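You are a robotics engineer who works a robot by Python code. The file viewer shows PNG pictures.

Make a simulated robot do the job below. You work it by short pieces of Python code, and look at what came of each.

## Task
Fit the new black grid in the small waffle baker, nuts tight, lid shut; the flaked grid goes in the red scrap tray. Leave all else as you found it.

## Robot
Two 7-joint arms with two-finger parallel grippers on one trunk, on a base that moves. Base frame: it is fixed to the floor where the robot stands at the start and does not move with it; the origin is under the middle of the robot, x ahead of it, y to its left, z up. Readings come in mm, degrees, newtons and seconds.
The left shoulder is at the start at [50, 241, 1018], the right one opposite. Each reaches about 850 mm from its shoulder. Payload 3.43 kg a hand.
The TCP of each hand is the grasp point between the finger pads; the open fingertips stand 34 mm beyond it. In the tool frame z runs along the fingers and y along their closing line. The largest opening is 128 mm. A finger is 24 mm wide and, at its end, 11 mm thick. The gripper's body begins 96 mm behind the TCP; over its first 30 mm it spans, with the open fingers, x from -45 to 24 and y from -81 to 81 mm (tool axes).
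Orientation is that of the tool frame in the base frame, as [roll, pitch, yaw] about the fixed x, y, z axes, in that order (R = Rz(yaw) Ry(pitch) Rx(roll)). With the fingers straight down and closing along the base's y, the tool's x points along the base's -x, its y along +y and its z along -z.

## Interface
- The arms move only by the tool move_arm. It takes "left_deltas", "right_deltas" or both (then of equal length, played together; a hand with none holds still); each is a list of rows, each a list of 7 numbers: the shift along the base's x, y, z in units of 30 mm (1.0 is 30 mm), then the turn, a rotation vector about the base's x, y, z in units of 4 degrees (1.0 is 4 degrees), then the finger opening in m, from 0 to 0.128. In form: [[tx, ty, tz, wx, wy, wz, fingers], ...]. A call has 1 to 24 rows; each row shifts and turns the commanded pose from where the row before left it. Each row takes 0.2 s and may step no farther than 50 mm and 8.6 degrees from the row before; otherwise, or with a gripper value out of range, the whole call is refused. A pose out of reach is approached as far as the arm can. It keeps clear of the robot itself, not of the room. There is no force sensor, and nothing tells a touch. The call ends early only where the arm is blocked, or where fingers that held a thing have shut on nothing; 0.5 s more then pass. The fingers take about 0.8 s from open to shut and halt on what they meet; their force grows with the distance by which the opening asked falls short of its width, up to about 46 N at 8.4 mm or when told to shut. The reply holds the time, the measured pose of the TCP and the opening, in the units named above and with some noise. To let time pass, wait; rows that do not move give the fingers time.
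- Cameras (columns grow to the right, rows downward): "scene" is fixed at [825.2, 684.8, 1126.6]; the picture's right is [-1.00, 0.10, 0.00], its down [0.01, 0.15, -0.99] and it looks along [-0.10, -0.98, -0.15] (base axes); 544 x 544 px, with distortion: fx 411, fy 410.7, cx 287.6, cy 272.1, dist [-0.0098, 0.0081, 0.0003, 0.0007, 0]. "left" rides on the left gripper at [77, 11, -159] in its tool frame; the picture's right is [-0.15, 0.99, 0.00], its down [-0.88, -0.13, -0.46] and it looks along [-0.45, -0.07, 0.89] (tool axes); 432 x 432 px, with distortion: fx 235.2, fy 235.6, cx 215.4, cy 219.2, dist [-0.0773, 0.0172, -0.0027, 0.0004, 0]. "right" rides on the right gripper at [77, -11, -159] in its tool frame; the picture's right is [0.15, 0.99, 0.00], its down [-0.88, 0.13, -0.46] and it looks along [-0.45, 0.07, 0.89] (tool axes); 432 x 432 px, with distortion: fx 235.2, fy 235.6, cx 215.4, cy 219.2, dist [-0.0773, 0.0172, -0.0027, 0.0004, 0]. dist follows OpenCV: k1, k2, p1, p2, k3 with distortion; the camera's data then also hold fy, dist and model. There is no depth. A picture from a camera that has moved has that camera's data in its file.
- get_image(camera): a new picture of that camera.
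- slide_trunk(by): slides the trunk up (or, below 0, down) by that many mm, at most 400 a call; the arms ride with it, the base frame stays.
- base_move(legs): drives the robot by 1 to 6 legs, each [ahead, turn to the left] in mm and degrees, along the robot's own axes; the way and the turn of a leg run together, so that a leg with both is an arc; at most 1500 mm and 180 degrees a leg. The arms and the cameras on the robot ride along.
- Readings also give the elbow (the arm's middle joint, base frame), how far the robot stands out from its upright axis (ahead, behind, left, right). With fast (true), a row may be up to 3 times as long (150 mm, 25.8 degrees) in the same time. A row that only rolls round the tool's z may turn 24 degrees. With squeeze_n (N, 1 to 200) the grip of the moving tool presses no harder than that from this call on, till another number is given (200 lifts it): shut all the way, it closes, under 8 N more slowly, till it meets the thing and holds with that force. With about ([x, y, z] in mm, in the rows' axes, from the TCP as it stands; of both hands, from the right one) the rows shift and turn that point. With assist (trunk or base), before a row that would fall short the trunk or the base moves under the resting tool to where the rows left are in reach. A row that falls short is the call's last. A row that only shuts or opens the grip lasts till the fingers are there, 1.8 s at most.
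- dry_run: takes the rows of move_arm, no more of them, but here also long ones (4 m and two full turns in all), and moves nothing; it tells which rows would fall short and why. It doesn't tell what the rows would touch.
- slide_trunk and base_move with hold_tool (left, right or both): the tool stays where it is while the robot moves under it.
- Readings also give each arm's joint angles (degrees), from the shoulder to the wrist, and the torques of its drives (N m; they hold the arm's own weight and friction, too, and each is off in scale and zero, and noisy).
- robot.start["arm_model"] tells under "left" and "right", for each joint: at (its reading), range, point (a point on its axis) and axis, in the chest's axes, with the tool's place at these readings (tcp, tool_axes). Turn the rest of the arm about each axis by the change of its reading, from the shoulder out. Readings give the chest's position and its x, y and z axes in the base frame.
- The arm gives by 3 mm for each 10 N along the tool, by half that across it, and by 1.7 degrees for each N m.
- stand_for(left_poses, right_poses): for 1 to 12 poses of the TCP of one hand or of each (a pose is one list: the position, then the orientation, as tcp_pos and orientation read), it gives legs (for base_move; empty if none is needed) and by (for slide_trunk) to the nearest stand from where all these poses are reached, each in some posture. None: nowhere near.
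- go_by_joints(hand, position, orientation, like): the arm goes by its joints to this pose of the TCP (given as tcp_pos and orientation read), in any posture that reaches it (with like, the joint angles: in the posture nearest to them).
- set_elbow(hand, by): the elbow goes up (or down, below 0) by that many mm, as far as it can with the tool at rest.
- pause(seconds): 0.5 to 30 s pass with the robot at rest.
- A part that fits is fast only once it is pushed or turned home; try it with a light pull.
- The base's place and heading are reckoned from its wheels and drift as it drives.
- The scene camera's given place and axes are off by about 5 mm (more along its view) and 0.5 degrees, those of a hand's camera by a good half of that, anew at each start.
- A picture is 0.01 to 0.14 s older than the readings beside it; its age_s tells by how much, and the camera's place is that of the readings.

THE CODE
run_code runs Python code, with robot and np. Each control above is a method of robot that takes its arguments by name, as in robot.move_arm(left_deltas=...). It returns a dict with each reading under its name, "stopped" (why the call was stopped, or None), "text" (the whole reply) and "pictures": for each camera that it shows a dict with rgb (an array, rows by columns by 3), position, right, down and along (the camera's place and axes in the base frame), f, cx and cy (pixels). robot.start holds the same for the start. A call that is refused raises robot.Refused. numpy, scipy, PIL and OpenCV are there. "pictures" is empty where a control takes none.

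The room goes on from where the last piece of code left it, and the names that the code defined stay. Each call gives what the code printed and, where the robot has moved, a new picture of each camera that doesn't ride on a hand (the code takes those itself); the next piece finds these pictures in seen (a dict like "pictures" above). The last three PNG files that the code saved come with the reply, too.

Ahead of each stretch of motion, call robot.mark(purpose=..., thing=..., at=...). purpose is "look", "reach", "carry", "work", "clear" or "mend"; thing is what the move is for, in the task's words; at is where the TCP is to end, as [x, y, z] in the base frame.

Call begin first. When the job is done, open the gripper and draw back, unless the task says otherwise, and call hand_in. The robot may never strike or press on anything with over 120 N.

Request:
begin()

```text
The code runs in /workdir/runs/start0.
clock: 0.0
left_tcp_pos: [475.3, 157.1, 1109.1]
left_orientation: [180.0, 0.1, 179.9]
left_grip_width: 128.2
left_joint angles: [130.2, 21.6, -95.2, 62.6, -59.9, 115.2, -133.9]
left_joint torques: [15.53, 2.02, 4.81, -3.13, 0.19, -0.07, -0.07]
left_elbow: [276.1, 340.2, 1206.9]
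right_tcp_pos: [382.7, -218.9, 1078.0]
right_orientation: [179.9, -0.1, 179.9]
right_grip_width: 128.0
right_joint angles: [131.2, 43.1, -89.3, 93.9, -55.6, 115.2, -121.1]
right_joint torques: [9.74, -2.34, 4.56, -2.62, 0.04, 0.06, -0.05]
right_elbow: [230.5, -437.6, 1176.4]
trunk travel left (down, up): [-190.0, 211.0]
robot x, y, heading: [1.2, -1.3, 0.1]
stands out: [523.0, 280.0, 402.0, 501.0]
chest position: [-0.2, 0.4, 1019.3]
chest axes: [[1.0, 0.0, 0.0], [0.0, 1.0, 0.0], [0.0, 0.0, 1.0]]
at 0 s; pictures: scene
```

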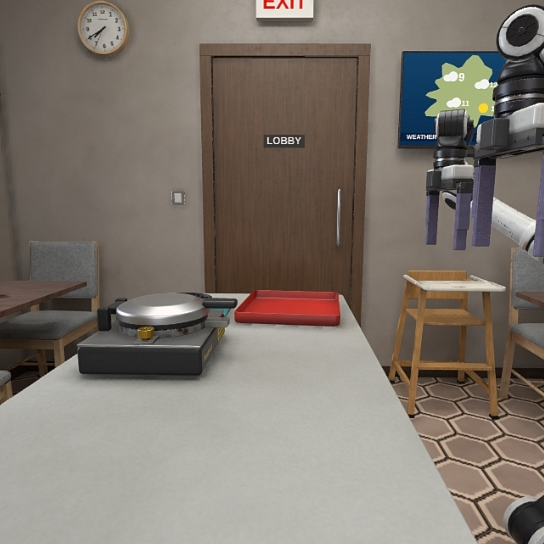

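```python
from PIL import Image
import cv2
print(robot.start.keys())
print(robot.start['arm_model'])
def save(p,name,scale=2,crop=None):
    im=Image.fromarray(np.asarray(p['rgb']).astype(np.uint8))
    if crop: im=im.crop(crop)
    im=im.resize((int(im.width*scale),int(im.height*scale)),Image.BICUBIC)
    im.save(name)
r=robot.get_image(camera='left'); print(r['text']); 
pl=r['pictures']['left']; print({k:v for k,v in pl.items() if k!='rgb'})
pr=robot.get_image(camera='right')['pictures']['right']
ps=robot.get_image(camera='scene')['pictures']['scene']
print({k:v for k,v in ps.items() if k!='rgb'})
save(pl,'l.png');save(pr,'r.png');save(ps,'s.png',4,(60,250,360,400))
```

```text
dict_keys(['stopped', 'text', 'clock', 'left_tcp_pos', 'left_orientation', 'left_grip_width', 'left_joint angles', 'left_joint torques', 'left_elbow', 'right_tcp_pos', 'right_orientation', 'right_grip_width', 'right_joint angles', 'right_joint torques', 'right_elbow', 'trunk travel left (down, up)', 'robot x, y, heading', 'stands out', 'chest position', 'chest axes', 'pictures', 'arm_model'])
{'left': {'at': [130.23, 21.63, -95.18, 62.55, -59.87, 115.16, -133.94], 'range': [[-66.0, 170.0], [-23.0, 147.0], [-147.0, 147.0], [2.0, 144.0], [-164.0, 164.0], [-115.0, 115.0], [-172.0, 172.0]], 'point': [[50.0, 176.8, 0.0], [50.0, 241.2, 0.0], [116.0, 275.4, 55.8], [276.8, 336.9, 189.5], [346.5, 289.4, 239.5], [474.6, 156.4, 326.3], [474.6, 156.5, 271.3]], 'axis': [[0.0, -1.0, 0.0], [-0.6458, 0.0, 0.7635], [-0.7098, -0.3685, -0.6003], [0.6178, 0.0839, -0.7819], [-0.6276, 0.6517, -0.4259], [0.7199, 0.6941, 0.0012], [-0.0014, -0.0002, 1.0]], 'slides': [False, False, False, False, False, False, False], 'tcp': [474.9, 156.5, 90.3], 'tool_axes': [[-1.0, -0.0002, -0.0014], [-0.0002, 1.0, 0.0002], [0.0014, 0.0002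, -1.0]]}, 'right': {'at': [131.24, 43.09, -89.33, 93.89, -55.59, 115.16, -121.1], 'range': [[-66.0, 170.0], [-23.0, 147.0], [-147.0, 147.0], [2.0, 144.0], [-164.0, 164.0], [-115.0, 115.0], [-172.0, 172.0]], 'point': [[50.0, -176.7, 0.0], [50.0, -241.1, 0.0], [101.1, -304.7, 44.8], [230.3, -438.3, 158.4], [286.9, -376.6, 209.5], [382.3, -218.5, 296.3], [382.3, -218.5, 241.3]], 'axis': [[0.0, -1.0, 0.0], [0.6592, 0.0, -0.752], [0.5491, -0.6832, 0.4814], [-0.6652, -0.0086, 0.7466], [0.4676, 0.7748, 0.4255], [-0.8562, 0.5167, 0.0001], [0.0001, 0.0004, -1.0]], 'slides': [False, False, False, False, False, False, False], 'tcp': [382.3, -218.5, 60.3], 'tool_axes': [[-1.0, 0.0002, -0.0001], [0.0002, 1.0, 0.0004], [0.0001, 0.0004, -1.0]]}}
taken
{'position': array([ 397.1,  169.1, 1267.5]), 'right': array([0.1476, 0.9891, 0.0013]), 'down': array([ 0.8794, -0.1318,  0.4574]), 'along': array([ 0.4526, -0.0664, -0.8893]), 'f': 235.2, 'cx': 215.4, 'cy': 219.2, 'fy': 235.6, 'dist': array([-0.0773,  0.0172, -0.0027,  0.0004,  0.    ]), 'model': 'radial', 'age_s': 0.039}
{'position': array([ 825.2,  684.8, 1126.6]), 'right': array([-0.9952,  0.0976,  0.    ]), 'down': array([ 0.0147,  0.1501, -0.9886]), 'along': array([-0.0965, -0.9838, -0.1509]), 'f': 411.0, 'cx': 287.6, 'cy': 272.1, 'fy': 410.7, 'dist': array([-0.0098,  0.0081,  0.0003,  0.0007,  0.    ]), 'model': 'radial', 'age_s': 0.062}
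at 0 s; pictures: l.png, r.png, s.png
```

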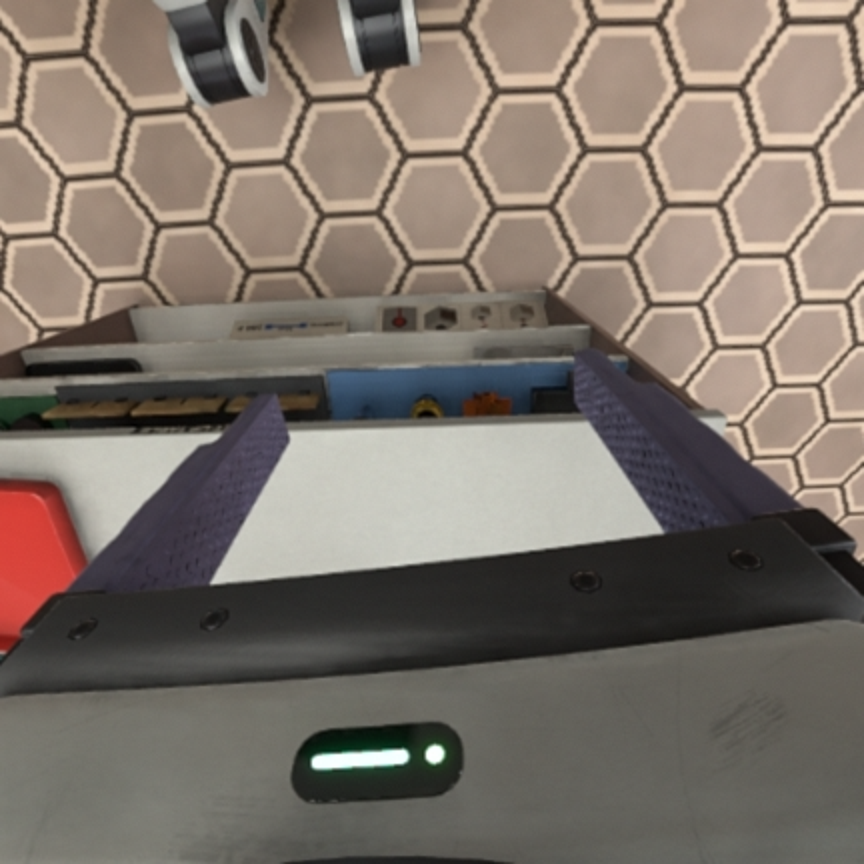

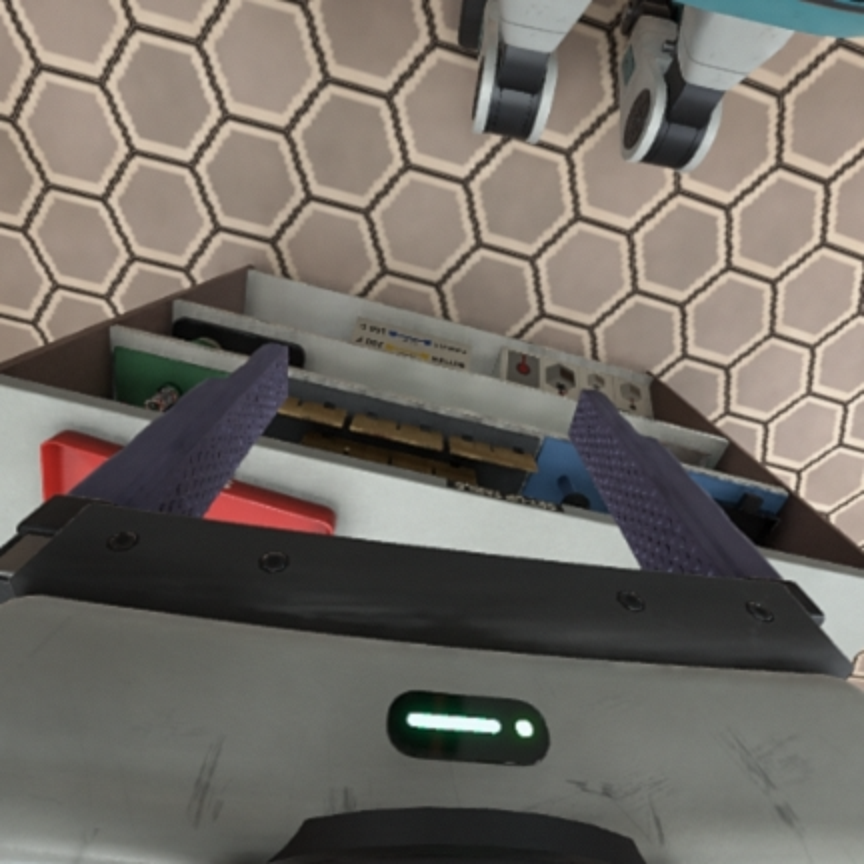

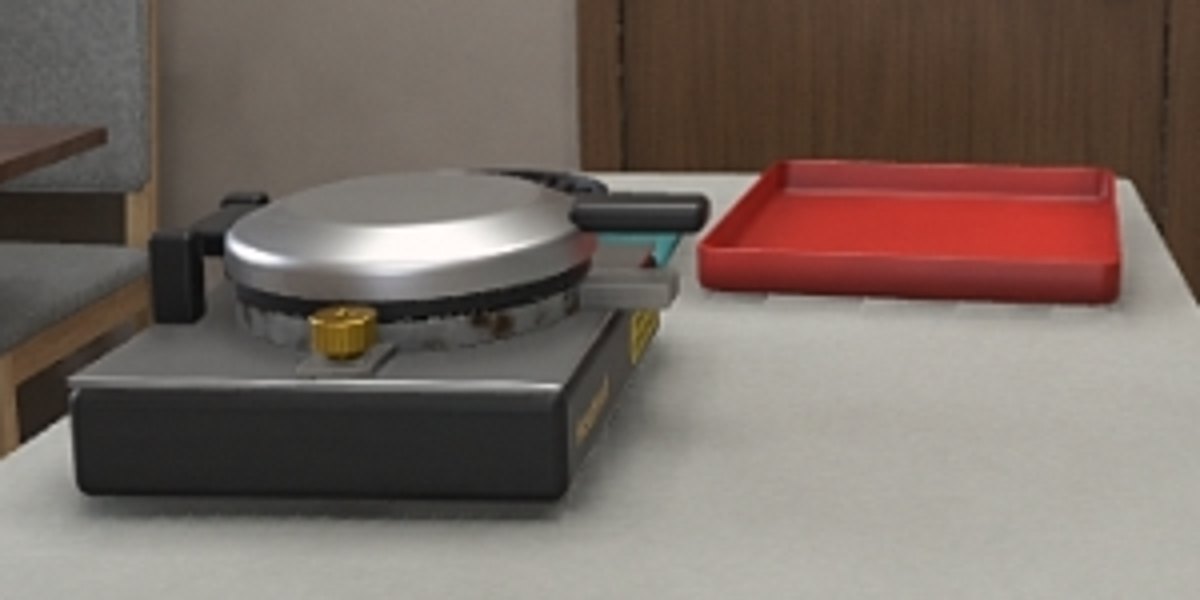

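```python
from scipy.spatial.transform import Rotation as Rot
def ray(p,u,v):
    K=np.array([[p['f'],0,p['cx']],[0,p.get('fy',p['f']),p['cy']],[0,0,1.]])
    xy=cv2.undistortPoints(np.array([[[u,v]]],float),K,np.array(p['dist'],float))[0,0]
    d=xy[0]*np.array(p['right'])+xy[1]*np.array(p['down'])+np.array(p['along'])
    return np.array(p['position'],float),d/np.linalg.norm(d)
def onz(p,u,v,z):
    o,d=ray(p,u,v); return o+d*(z-o[2])/d[2]
def proj(p,X):
    X=np.atleast_2d(np.array(X,float))-np.array(p['position'])
    R=np.array([p['right'],p['down'],p['along']])
    c=X@R.T
    K=np.array([[p['f'],0,p['cx']],[0,p.get('fy',p['f']),p['cy']],[0,0,1.]])
    return cv2.projectPoints(c,np.zeros(3),np.zeros(3),K,np.array(p['dist'],float))[0][:,0,:]
def tri(obs):
    A=np.zeros((3,3));b=np.zeros(3)
    for p,u,v in obs:
        o,d=ray(p,u,v);M=np.eye(3)-np.outer(d,d);A+=M;b+=M@o
    X=np.linalg.solve(A,b)
    return X,[np.round(proj(p,X)[0]-[u,v],1) for p,u,v in obs]
np.set_printoptions(precision=1,suppress=True)
# tray near-robot, +y top corner
print(tri([(ps,60+1115/4,250+262/4),(pr,333/2,512/2),(pl,52/2,487/2)]))
print(tri([(ps,60+1112/4,250+170/4),(pr,46/2,440/2)]))
for z in (850,880,900,920):
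    print(z,onz(pl,725/2,415/2,z),onz(pl,0,432/2,z),onz(pr,0,383/2,z),onz(pr,860/2,572/2,z),onz(ps,470,543,z),onz(ps,342,295,z))
save(ps,'s.png',2)
save(ps,'s2.png',7,(70,280,250,390))
```

```text
(array([ 600. , -282.6,  860. ]), [array([1.4, 3.2]), array([-0.1,  4.7]), array([-3.1, -0.9])])
(array([ 544.8, -552.6,  869. ]), [array([0.3, 0.3]), array([-0.4,  0.6])])
850 [627.8 433.3 850. ] [ 536.3 -309.7  850. ] [ 501.  -599.5  850. ] [602.3 323.  850. ] [643.3 395.4 850. ] [ 519.9 -607.5  850. ]
880 [611.3 414.3 880. ] [ 526.3 -275.3  880. ] [ 485.7 -570.7  880. ] [579.1 280.2 880. ] [663.  426.8 880. ] [ 553.  -467.3  880. ]
900 [600.2 401.7 900. ] [ 519.6 -252.3  900. ] [ 475.4 -551.4  900. ] [563.6 251.7 900. ] [676.2 447.7 900. ] [ 575.1 -373.9  900. ]
920 [589.2 389.  920. ] [ 512.9 -229.4  920. ] [ 465.2 -532.2  920. ] [548.1 223.1 920. ] [689.3 468.6 920. ] [ 597.2 -280.4  920. ]
at 0 s; pictures: s.png, s2.png
```

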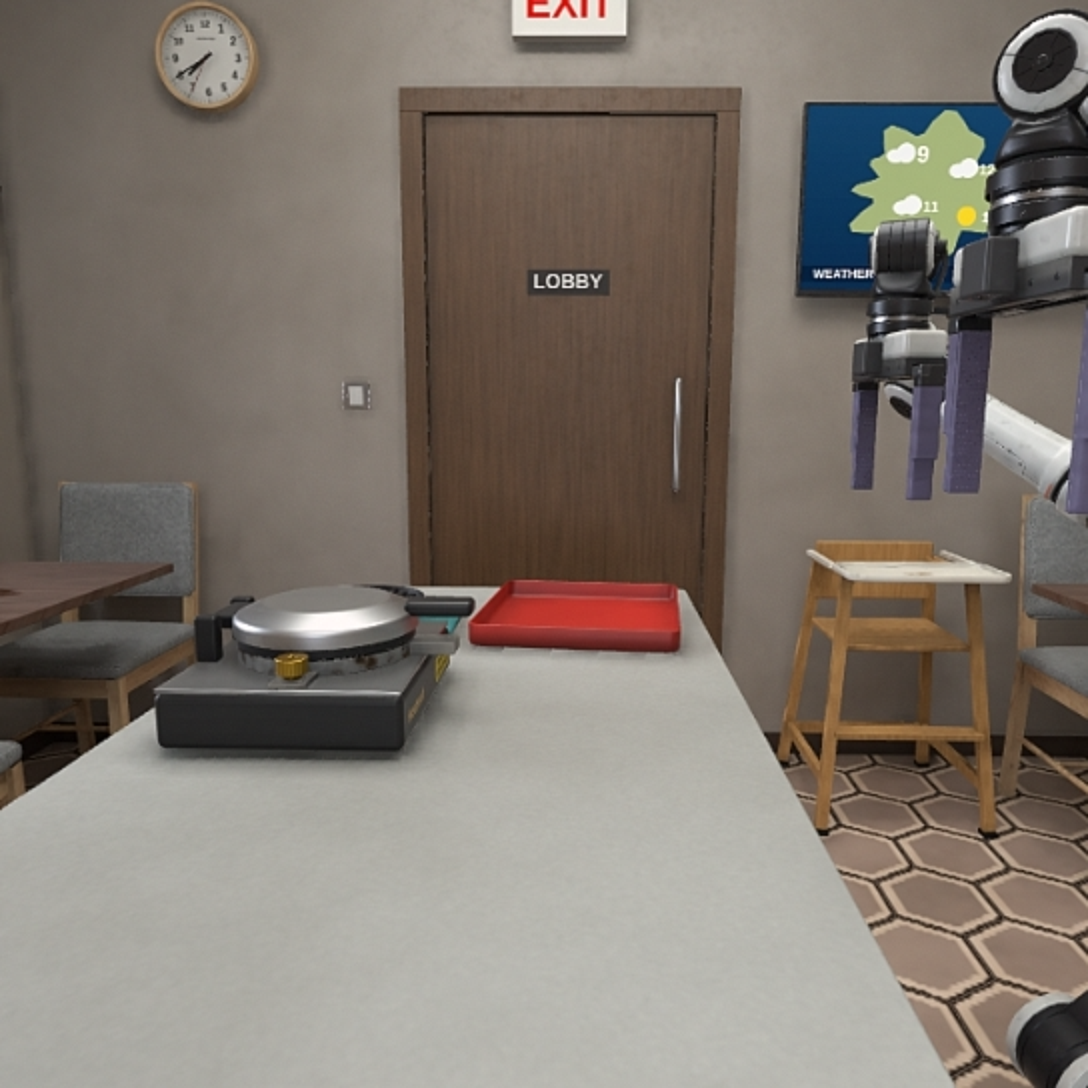

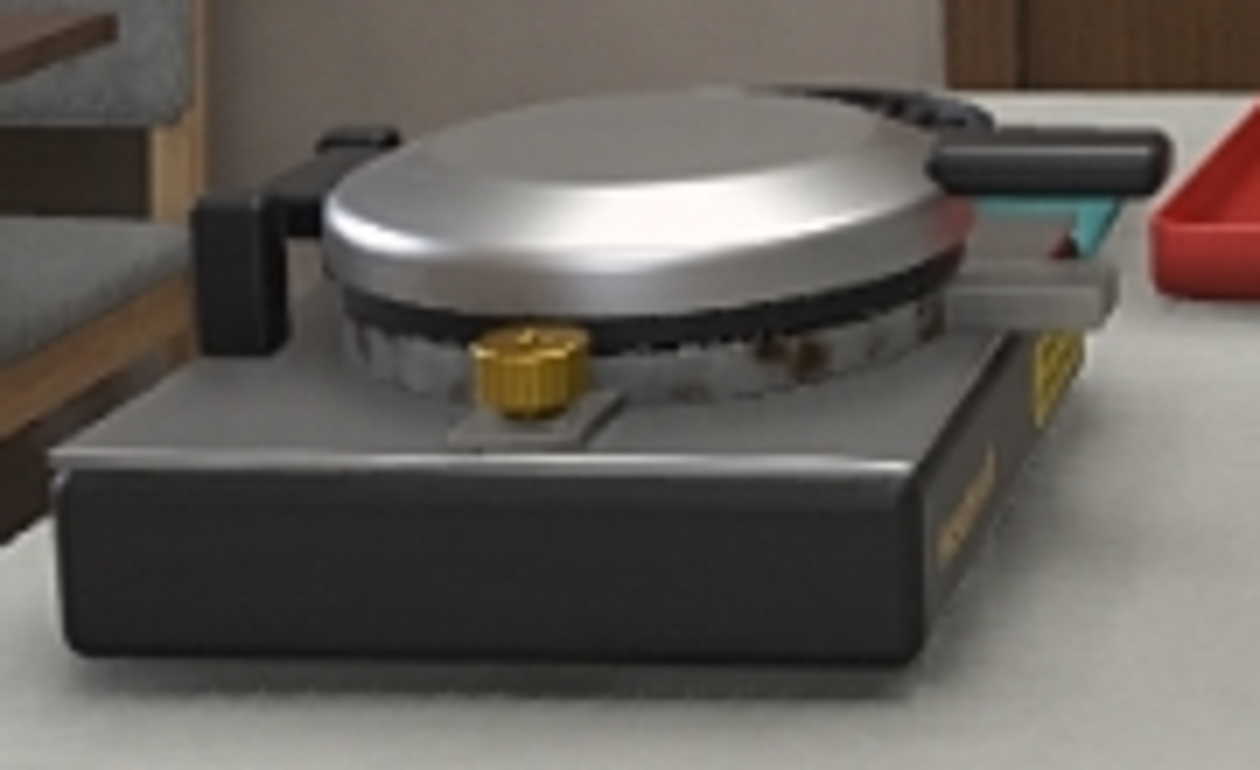

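```python
def s2(u,v): return (70+u/7-0.5,280+v/7-0.5)
for z in (830,840,850):
    print(z,'edge',onz(pl,725/2,415/2,z),onz(pl,0,432/2,z),onz(pr,0,383/2,z),onz(pr,860/2,572/2,z),onz(ps,477,543,z),onz(ps,343,294.5,z))
    A=onz(ps,*s2(920,665),z+8);B=onz(ps,*s2(70,655),z+8);print(A,B,np.linalg.norm(A-B))
    # top
    o,d=ray(ps,*s2(918,462)); print(o+d*(A[1]-o[1])/d[1])
for nm,(u,v),z in [('nut',(530,340),925),('lidc',(650,130),955),('hend',(1165,160),940),('hstart',(930,165),940),('ghandle',(1105,285),915),('hinge',(235,355),900),('fr',(1085,255),900),('teal',(1090,255),850),('newgrid',(995,115),880)]:
    print(nm,onz(ps,*s2(u,v),z))
```

```text
830 edge [638.9 446.  830. ] [ 542.9 -332.6  830. ] [ 511.3 -618.8  830. ] [617.8 351.6 830. ] [623.9 375.1 830. ] [ 492.4 -709.   830. ]
[910.4 -17.  838. ] [1127.1  -44.   838. ] 218.3746333169195
[909.1 -17.  891.3]
840 edge [633.4 439.6 840. ] [ 539.6 -321.1  840. ] [ 506.1 -609.2  840. ] [610.  337.3 840. ] [630.6 385.5 840. ] [ 503.6 -662.   840. ]
[907.4   7.3 848. ] [1116.6  -18.8  848. ] 210.80794470579954
[906.2   7.3 899.5]
850 edge [627.8 433.3 850. ] [ 536.3 -309.7  850. ] [ 501.  -599.5  850. ] [602.3 323.  850. ] [637.4 396.  850. ] [ 514.8 -615.   850. ]
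[904.5  31.6 858. ] [1106.1    6.5  858. ] 203.24125609467993
[903.3  31.6 907.6]
nut [1002.2  -18.6  925. ]
lidc [ 992.5 -122.4  955. ]
hend [ 850.  -136.7  940. ]
hstart [ 917.2 -136.7  940. ]
ghandle [865.8 -93.  915. ]
hinge [1100.5  -98.8  900. ]
fr [ 876.4 -183.6  900. ]
teal [ 885.8 -375.   850. ]
newgrid [ 929.9 -491.1  880. ]
at 0 s; pictures: none, as the robot has not moved
```

```python
print('wheelR',tri([(pl,235/2,100/2),(pr,510/2,137/2)]))
print('wheelL',tri([(pl,385/2,70/2),(pr,665/2,167/2)]))
print('shelf low corner R',tri([(pl,133/2,306/2),(pr,248/2,268/2)]))
print('shelf low corner L',tri([(pl,545/2,290/2),(pr,648/2,373/2)]))
print('shelf 2 corner R',tri([(pl,22/2,349/2),(pr,175/2,301/2)]))
print('shelf 2 corner L',tri([(pl,588/2,325/2),(pr,724/2,437/2)]))
for kw in [dict(left_poses=[[1010,-45,935,180,0,173]]),dict(right_poses=[[985,-260,935,180,0,173]]),dict(left_poses=[[1010,-45,935,180,0,173]],right_poses=[[985,-260,935,180,0,173]])]:
    try:
        r=robot.stand_for(**kw);print(r)
    except Exception as e: print(e)
save(pl,'l.png',4,(0,120,400,240));save(pr,'r.png',4,(20,110,420,300))
```

```text
wheelR (array([ 197.8, -117.6,  379.6]), [array([-0.2, -1.5]), array([-0.5,  1.4])])
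wheelL (array([202.6, 129.2, 407.2]), [array([-0. , -2.2]), array([-1. ,  1.8])])
shelf low corner R (array([ 518.5, -657.3,   17.4]), [array([-0. , -0.5]), array([-0.1,  0.5])])
shelf low corner L (array([647.2, 437.5,  -0.4]), [array([ 0.2, -1.3]), array([-0.5,  1.1])])
shelf 2 corner R (array([ 516.8, -640.1,  430.5]), [array([ 0. , -0.5]), array([-0.2,  0.6])])
shelf 2 corner L (array([642.6, 429.3, 402.2]), [array([ 0.2, -1.2]), array([-0.5,  1. ])])
{'stopped': None, 'text': 'legs: [[0.0, 14.0], [309.2, 0.0], [0.0, -104.0]]\nby: 100.0', 'legs': [[0.0, 14.0], [309.2, 0.0], [0.0, -104.0]], 'by': 100.0, 'pictures': {}}
{'stopped': None, 'text': 'legs: [[0.0, 14.0], [309.2, 0.0], [0.0, 46.0]]\nby: 100.0', 'legs': [[0.0, 14.0], [309.2, 0.0], [0.0, 46.0]], 'by': 100.0, 'pictures': {}}
{'stopped': None, 'text': 'legs: None\nby: None', 'legs': None, 'by': None, 'pictures': {}}
at 0 s; pictures: scene, l.png, r.png
```

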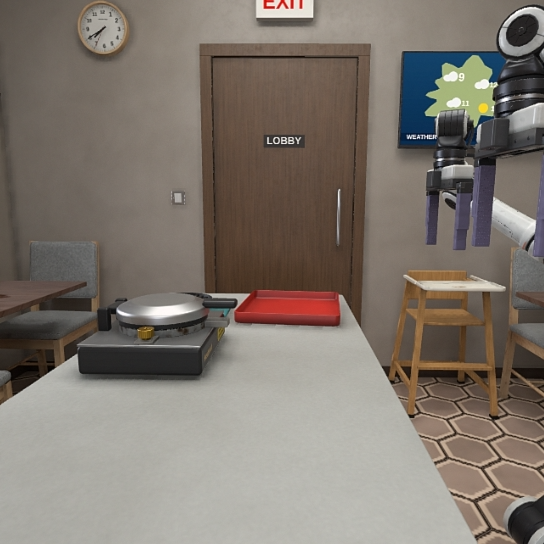

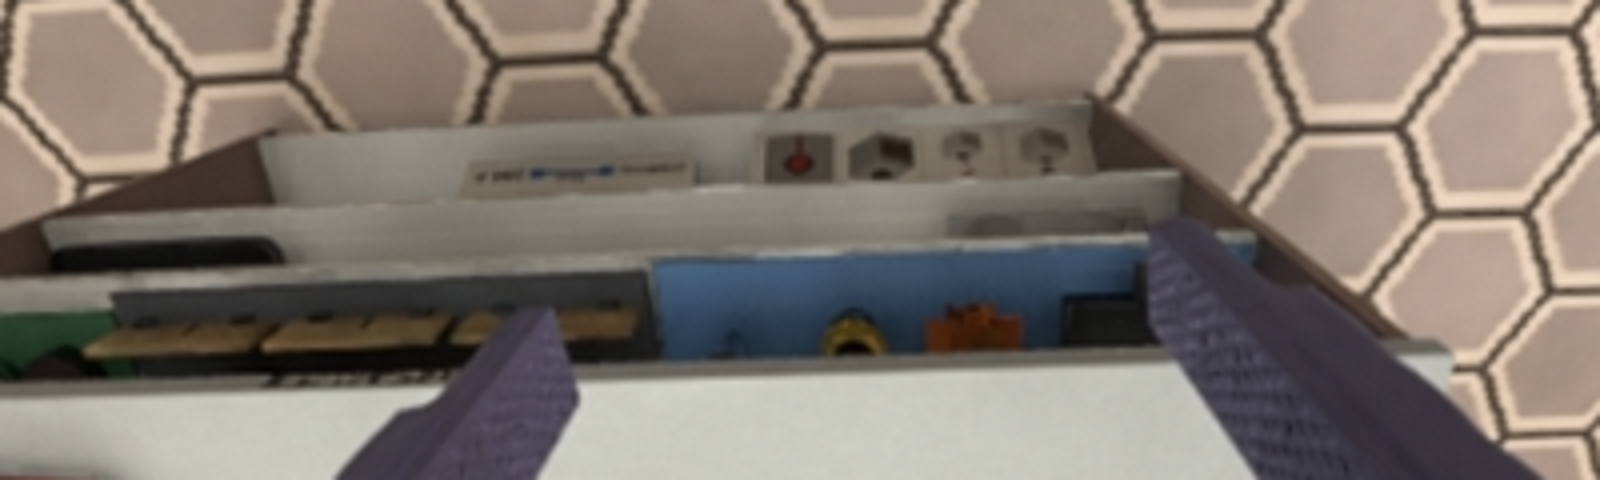

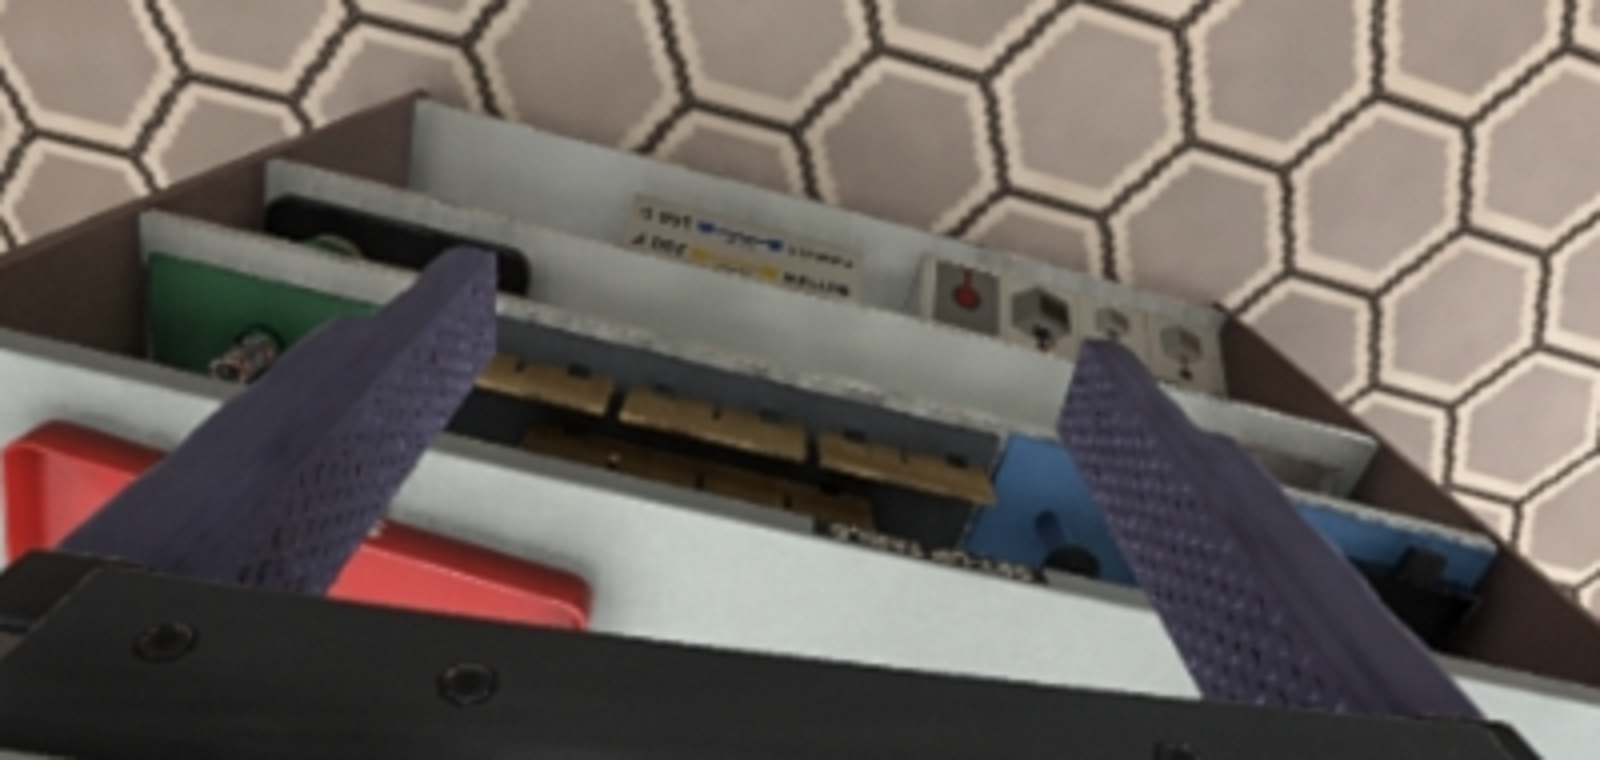

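```python
from scipy.optimize import least_squares
AM=robot.start['arm_model']
def fk(hand,q):
    m=AM[hand];R=np.eye(3);t=np.zeros(3);pts=[]
    for i in range(7):
        a=np.array(m['axis'][i]);a=a/np.linalg.norm(a);p=np.array(m['point'][i])
        pts.append(R@p+t)
        Ri=Rot.from_rotvec(a*np.radians(q[i]-m['at'][i])).as_matrix()
        t=R@(p-Ri@p)+t;R=R@Ri
    return R@np.array(m['tcp'])+t,R@np.array(m['tool_axes']).T,pts
def RPY(o): return Rot.from_euler('xyz',o,degrees=True).as_matrix()
def Rz(a): return Rot.from_euler('z',a,degrees=True).as_matrix()
def ik(hand,P,R,chest,head,q0=None):
    m=AM[hand];C=Rz(head);Pl=C.T@(np.array(P,float)-chest);Rl=C.T@R
    lo,hi=np.array(m['range']).T
    q0=np.clip(np.array(m['at'] if q0 is None else q0,float),lo+1,hi-1)
    def f(q):
        p,r,_=fk(hand,q)
        return np.r_[p-Pl,np.degrees(Rot.from_matrix(r@Rl.T).as_rotvec())*4,(q-q0)*0.01]
    s=least_squares(f,q0,bounds=(lo,hi))
    return s.x,np.linalg.norm(s.fun[:6]),C@fk(hand,s.x)[2][3]+chest
for hand,b,h in [('right',(290,-70),38),('left',(255,-340),-50)]:
    ch=np.array([*b,1170.])
    print(hand,'shoulder',Rz(h)@np.array(AM[hand]['point'][1])+ch)
    for P in [(1012,-50,950),(985,-270,950),(870,-145,930),(850,-440,900),(600,-430,880),(1100,-170,1130)]:
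        print(P,*ik(hand,P,RPY([180,0,173]),ch,h))
```

```text
right shoulder [ 477.8 -229.2 1170. ]
(1012, -50, 950) [ 100.1   44.5 -108.3   53.1  -77.5   85.5 -128.1] 0.002582264110947381 [ 785.9 -247.3 1205.1]
(985, -270, 950) [ 109.3   78.6 -111.    74.8  -85.9   89.1 -139.6] 0.0012774237971046572 [ 723.5 -418.3 1189.5]
(870, -145, 930) [ 107.6   76.7 -111.   105.5  -87.2   85.2 -107.1] 0.0024413666951137378 [ 729.8 -409.8 1190.2]
(850, -440, 900) [ 107.1  116.9 -104.6   98.4  -97.5   91.8 -152.7] 0.002956594725590633 [ 561.8 -525.4 1129.1]
(600, -430, 880) [  14.8  147.  -100.3  141.1  -65.8    9.9 -168.3] 0.05110806777704332 [ 539.  -416.5 1410.1]
(1100, -170, 1130) [ 112.    34.4 -103.3    7.5  -87.5  102.3 -163.6] 30.98237113647276 [ 772.  -201.2 1265.7]
left shoulder [ 471.9 -223.3 1170. ]
(1012, -50, 950) [  72.1   96.2  -72.3   58.7  -90.1   89.6 -172. ] 15.120159351425983 [ 701.9  -14.7 1180.3]
(985, -270, 950) [ 112.4   79.6 -114.5   72.6  -85.5   88.9 -145. ] 0.0026325138753049765 [ 748.8  -84.  1190.4]
(870, -145, 930) [ 111.1  113.2 -103.6  104.4  -96.5   97.7 -145.3] 0.004217703936049886 [ 634.6   38.1 1128.1]
(850, -440, 900) [ 105.4   65.4 -116.1   96.2  -84.9   77.3 -108.1] 0.0038480189353303903 [ 773.8 -156.3 1200.1]
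(600, -430, 880) [  97.5   57.5 -111.6  139.5  -99.1   77.   -54.8] 0.006436949656288272 [ 781.3 -200.8 1186.5]
(1100, -170, 1130) [ 130.6   63.7 -120.6   29.9  -90.1  100.8 -172. ] 45.76817826759018 [ 757.8 -143.4 1261.7]
at 0 s; pictures: none, as the robot has not moved
```

```python
robot.mark(purpose='reach',thing='small waffle baker',at=[732,78,1228])
r=robot.slide_trunk(by=140);print(r['text'])
r=robot.base_move(legs=[[225,-3],[70,41]]);print(r['text'])
pl1=robot.get_image(camera='left')['pictures']['left']
pr1=robot.get_image(camera='right')['pictures']['right']
save(pl1,'l.png');save(pr1,'r.png')
```

```text
clock: 2.3
left_tcp_pos: [474.3, 155.6, 1248.1]
left_orientation: [180.0, 0.1, 179.9]
left_grip_width: 128.2
left_joint angles: [130.2, 21.7, -95.3, 62.7, -59.8, 115.1, -133.9]
left_joint torques: [15.92, 1.35, 5.36, -3.04, 0.2, 0.03, -0.15]
left_elbow: [276.8, 337.9, 1348.0]
right_tcp_pos: [382.8, -219.5, 1218.0]
right_orientation: [179.9, -0.1, 179.8]
right_grip_width: 128.0
right_joint angles: [131.2, 43.1, -89.3, 93.9, -55.6, 115.1, -121.1]
right_joint torques: [10.36, -2.68, 4.96, -2.96, 0.13, 0.19, -0.07]
right_elbow: [233.2, -437.1, 1319.0]
trunk travel left (down, up): [-330.0, 71.0]
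robot x, y, heading: [1.2, -1.3, 0.1]
stands out: [523.0, 280.0, 403.0, 501.0]
chest position: [0.7, 0.5, 1159.4]
chest axes: [[1.0, 0.0, -0.0002], [0.0, 1.0, 0.0], [0.0002, 0.0, 1.0]]
clock: 6.2
left_tcp_pos: [579.0, 423.6, 1250.2]
left_orientation: [179.9, 0.0, -143.3]
left_grip_width: 128.2
left_joint angles: [130.3, 21.6, -95.2, 62.4, -59.9, 115.3, -134.1]
left_joint torques: [15.41, 1.56, 4.72, -2.73, 0.18, -0.09, -0.08]
left_elbow: [314.4, 448.5, 1348.1]
right_tcp_pos: [728.6, 65.6, 1217.4]
right_orientation: [180.0, 0.0, -143.3]
right_grip_width: 128.0
right_joint angles: [131.2, 43.1, -89.2, 93.8, -55.6, 115.2, -121.1]
right_joint torques: [9.66, -2.37, 4.59, -2.71, 0.03, 0.08, -0.02]
right_elbow: [737.8, -200.7, 1314.9]
trunk travel left (down, up): [-329.0, 72.0]
robot x, y, heading: [290.9, 12.6, 36.7]
stands out: [523.0, 280.0, 402.0, 501.0]
chest position: [293.1, 13.2, 1156.4]
chest axes: [[0.802, 0.5973, -0.0001], [-0.5973, 0.802, -0.0002], [-0.0001, 0.0003, 1.0]]
at 6 s; pictures: scene, l.png, r.png
```

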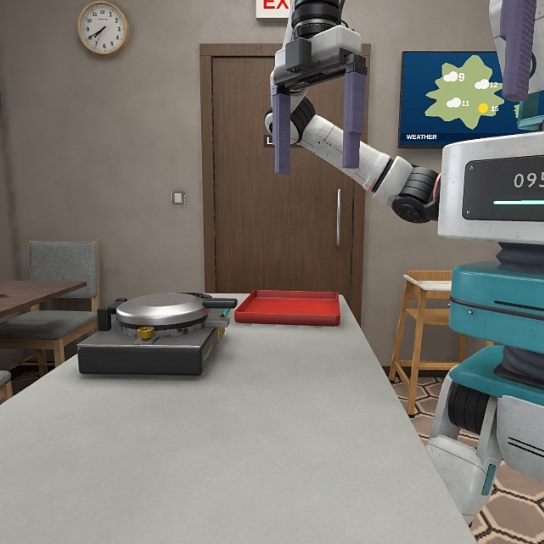

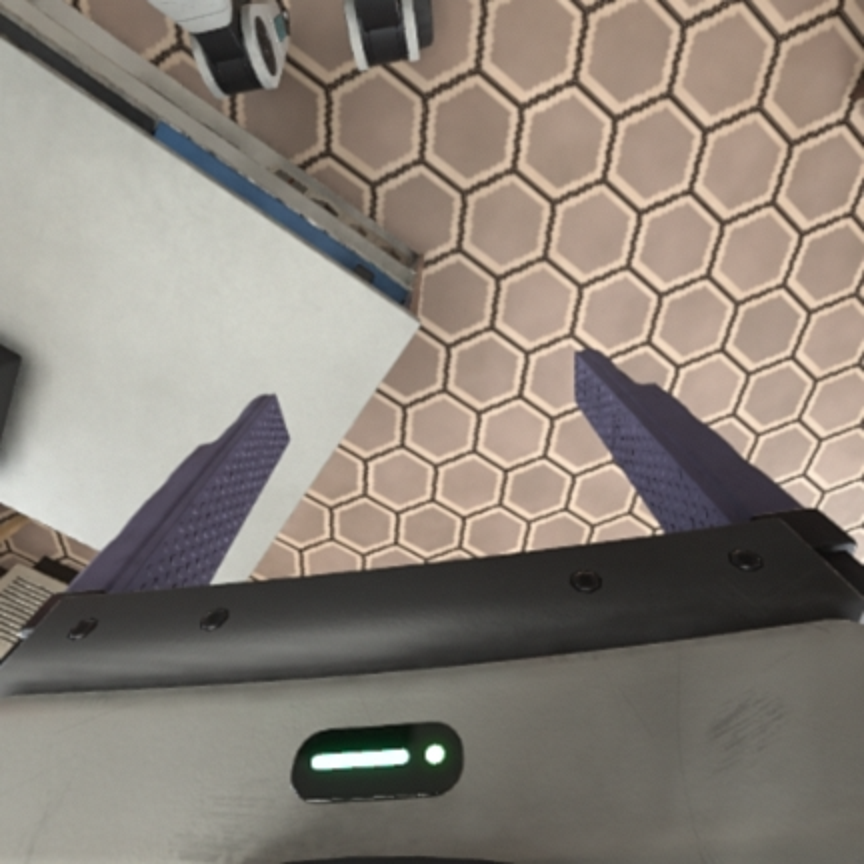

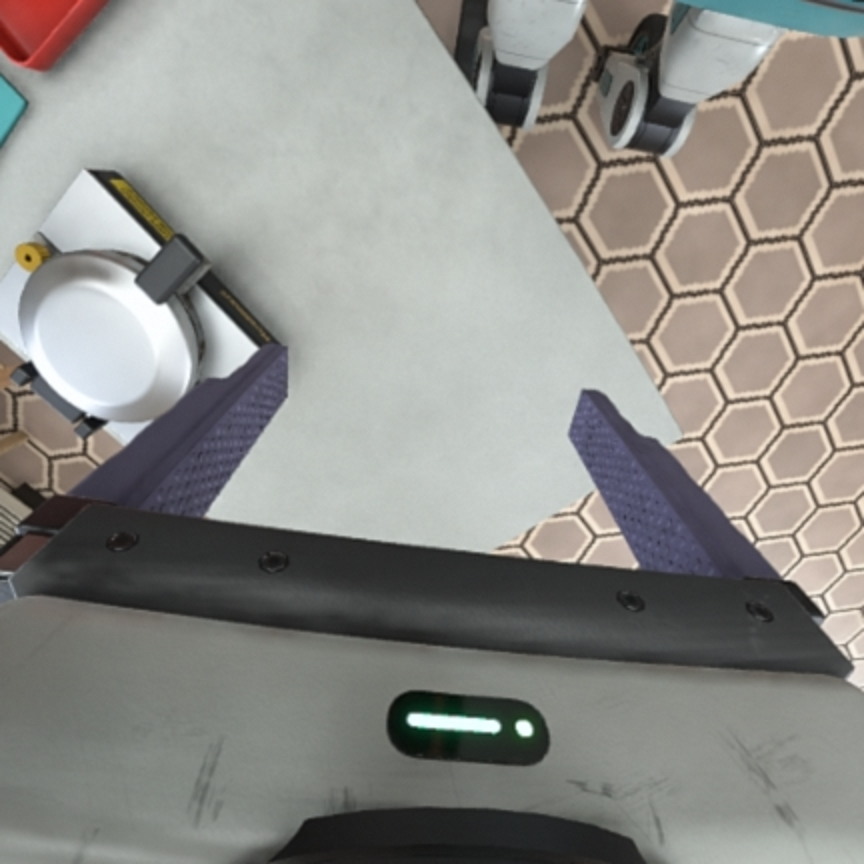

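```python
from scipy.spatial.transform import Slerp
ST={'r':r}
def cur():
    r=ST['r'];return np.array(r['right_tcp_pos'],float),RPY(r['right_orientation'])
CMD={'p':cur()[0],'R':cur()[1],'g':0.128}
def brief(r):
    print('t',r['clock'],'pos',r['right_tcp_pos'],'ori',r['right_orientation'],'grip',r['right_grip_width'],'stopped',r['stopped'])
    print('  q',r['right_joint angles'],'tau',r['right_joint torques'],'chest',r['chest position'],'cmd',CMD['p'])
def mkrows(wps,v=35,w=7,p=None,R=None,g=None):
    p=CMD['p'] if p is None else p;R=CMD['R'] if R is None else R;g=CMD['g'] if g is None else g
    rows=[]
    for wp in wps:
        P=p if wp[0] is None else np.array(wp[0],float);Q=R if wp[1] is None else wp[1];G=g if wp[2] is None else wp[2]
        vv=wp[3] if len(wp)>3 else v; ww=wp[4] if len(wp)>4 else w
        rv=np.degrees(Rot.from_matrix(Q@R.T).as_rotvec())
        n=max(1,int(np.ceil(max(np.linalg.norm(P-p)/vv,np.linalg.norm(rv)/ww)-1e-6)))
        for i in range(n): rows.append([*((P-p)/n/30),*(rv/n/4),G])
        p,R,g=P,Q,G
    return [[float(x) for x in r] for r in rows],p,R,g
def go(wps,v=35,w=7,dry=False,**kw):
    rows,p,R,g=mkrows(wps,v,w)
    if dry:
        print(len(rows),robot.dry_run(right_deltas=rows[:24])['text']);return
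    for i in range(0,len(rows),24):
        r=robot.move_arm(right_deltas=rows[i:i+24],**kw);ST['r']=r
        if r['stopped']: 
            print('STOPPED',r['text']);CMD['p'],CMD['R']=cur();CMD['g']=g;return r
    CMD.update(p=p,R=R,g=g);brief(r);return r
def down(yaw): return RPY([180,0,yaw])
def pic(c='right'): return robot.get_image(camera=c)['pictures'][c]
print(tri([(pr1,30/2,257/2)]*1+[(ps,*s2(640,230))]))
print('corner far',tri([(pr1,85/2,170/2),(ps,*s2(1085,255))]))
print('counter corner',tri([(pr1,680/2,440/2),(pl1,420/2,322/2),(pl,725/2,418/2)]))
robot.mark(purpose='reach',thing='lid of the small waffle baker',at=[880,-170,1130])
r=go([((880,-170,1130),down(173),0.128)])
print(r['text'],r['pictures'].keys())
pr2=pic();save(pr2,'r.png',2.5)
```

```text
(array([1011.4, -251.6,  886.7]), [array([-4.9,  5.3]), array([5.8, 3.1])])
corner far (array([ 880.6, -243.4,  884.7]), [array([ 0.3, -0.2]), array([-0.3, -0.1])])
counter corner (array([636.2, 439.7, 840.6]), [array([ 0.2, -0.3]), array([-0.1,  0.5]), array([-0. , -0.1])])
t 8.4 pos [880.1, -171.3, 1133.2] ori [179.9, -0.2, 173.0] grip 128.0 stopped None
  q [158.8, 76.3, -132.1, 90.9, -75.1, 115.3, -124.1] tau [5.75, -10.54, 5.46, -0.9, -0.06, 0.03, 0.01] chest [291.2, 12.8, 1158.8] cmd [ 880. -170. 1130.]
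clock: 8.4
left_tcp_pos: [579.1, 423.5, 1250.3]
left_orientation: [179.9, 0.0, -143.3]
left_grip_width: 128.2
left_joint angles: [130.2, 21.7, -95.2, 62.6, -59.9, 115.1, -134.0]
left_joint torques: [15.49, 2.13, 5.05, -2.85, 0.18, -0.09, -0.05]
left_elbow: [311.3, 448.9, 1348.3]
right_tcp_pos: [880.1, -171.3, 1133.2]
right_orientation: [179.9, -0.2, 173.0]
right_grip_width: 128.0
right_joint angles: [158.8, 76.3, -132.1, 90.9, -75.1, 115.3, -124.1]
right_joint torques: [5.75, -10.54, 5.46, -0.9, -0.06, 0.03, 0.01]
right_elbow: [689.2, -364.4, 1234.5]
right joints allow a turn about the tool's z of: [290.0, -40.0]
trunk travel left (down, up): [-329.0, 72.0]
robot x, y, heading: [291.0, 12.6, 36.7]
stands out: [523.0, 280.0, 403.0, 597.0]
chest position: [291.2, 12.8, 1158.8]
chest axes: [[0.8019, 0.5975, -0.0001], [-0.5975, 0.8019, -0.0001], [0.0, 0.0001, 1.0]] dict_keys([])
at 8 s; pictures: scene, r.png
```

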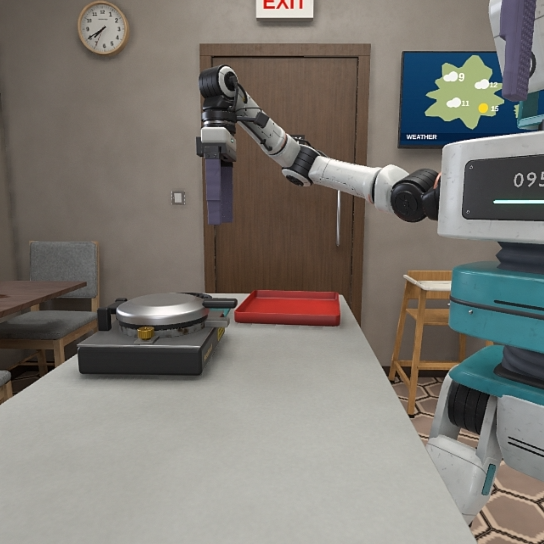

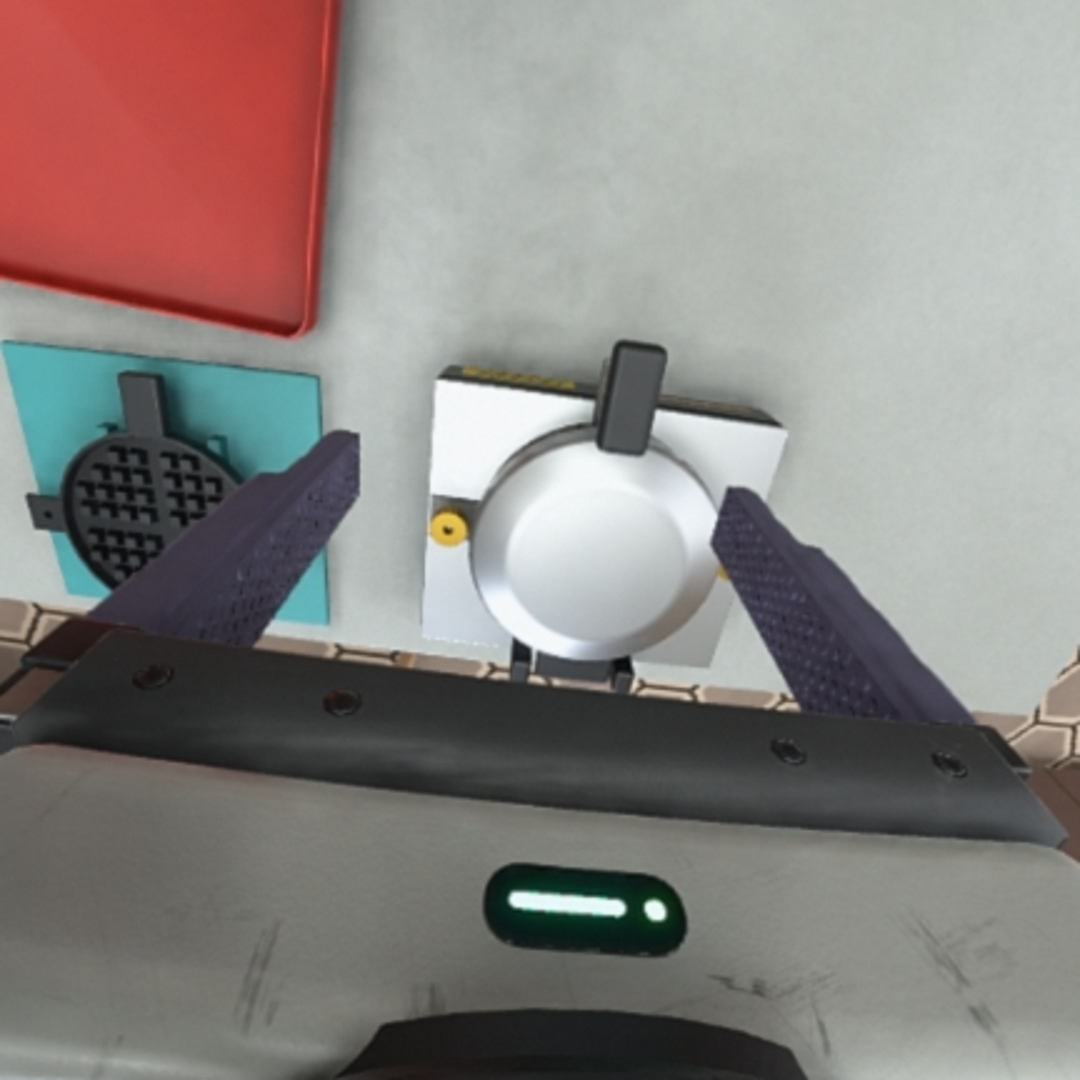

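```python
def picavg(c='right',n=6):
    ps_=[pic(c) for _ in range(n)]
    p=dict(ps_[0]);p['rgb']=np.mean([np.asarray(q['rgb'],float) for q in ps_],0)
    for k in ('position','right','down','along'): p[k]=np.mean([q[k] for q in ps_],0)
    return p
from PIL import ImageDraw
def zoom(p,name,box,s=None,pts=None,gamma=1.0,step=10,lines=None):
    a=np.clip(np.asarray(p['rgb'],float)/255,0,1)**gamma*255
    x0,y0,x1,y1=box
    s=s or int(1100/max(x1-x0,y1-y0))
    im=Image.fromarray(a.astype(np.uint8)).crop(box).resize(((x1-x0)*s,(y1-y0)*s),Image.BICUBIC)
    d=ImageDraw.Draw(im)
    for u in range((x0//step+1)*step,x1,step):
        X=(u-x0+.5)*s;d.line([X,0,X,8],fill=(255,0,255));d.text((X-8,9),str(u),fill=(255,0,255))
    for v in range((y0//step+1)*step,y1,step):
        Y=(v-y0+.5)*s;d.line([0,Y,8,Y],fill=(255,0,255));d.text((10,Y-5),str(v),fill=(255,0,255))
    if pts is not None:
        for u,v in proj(p,pts):
            X=(u-x0+.5)*s;Y=(v-y0+.5)*s;d.ellipse([X-2,Y-2,X+2,Y+2],fill=(255,0,0))
    if lines is not None:
        for L in lines:
            uv=(proj(p,L)-[x0-.5,y0-.5])*s;d.line([tuple(x) for x in uv],fill=(0,255,0))
    im.save(name);print(name,'scale',s)
    return lambda X,Y:(p,x0+X/s-.5,y0+Y/s-.5)
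pr2=picavg();psa=picavg('scene')
Z1=zoom(pr1,'a.png',(0,75,155,230),gamma=.8)
Z2=zoom(pr2,'b.png',(162,125,322,285),s=7,gamma=.8)
ZS=zoom(psa,'c.png',(70,280,250,390),s=7,gamma=.8)
```

```text
a.png scale 7
b.png scale 7
c.png scale 7
at 8 s; pictures: a.png, b.png, c.png
```

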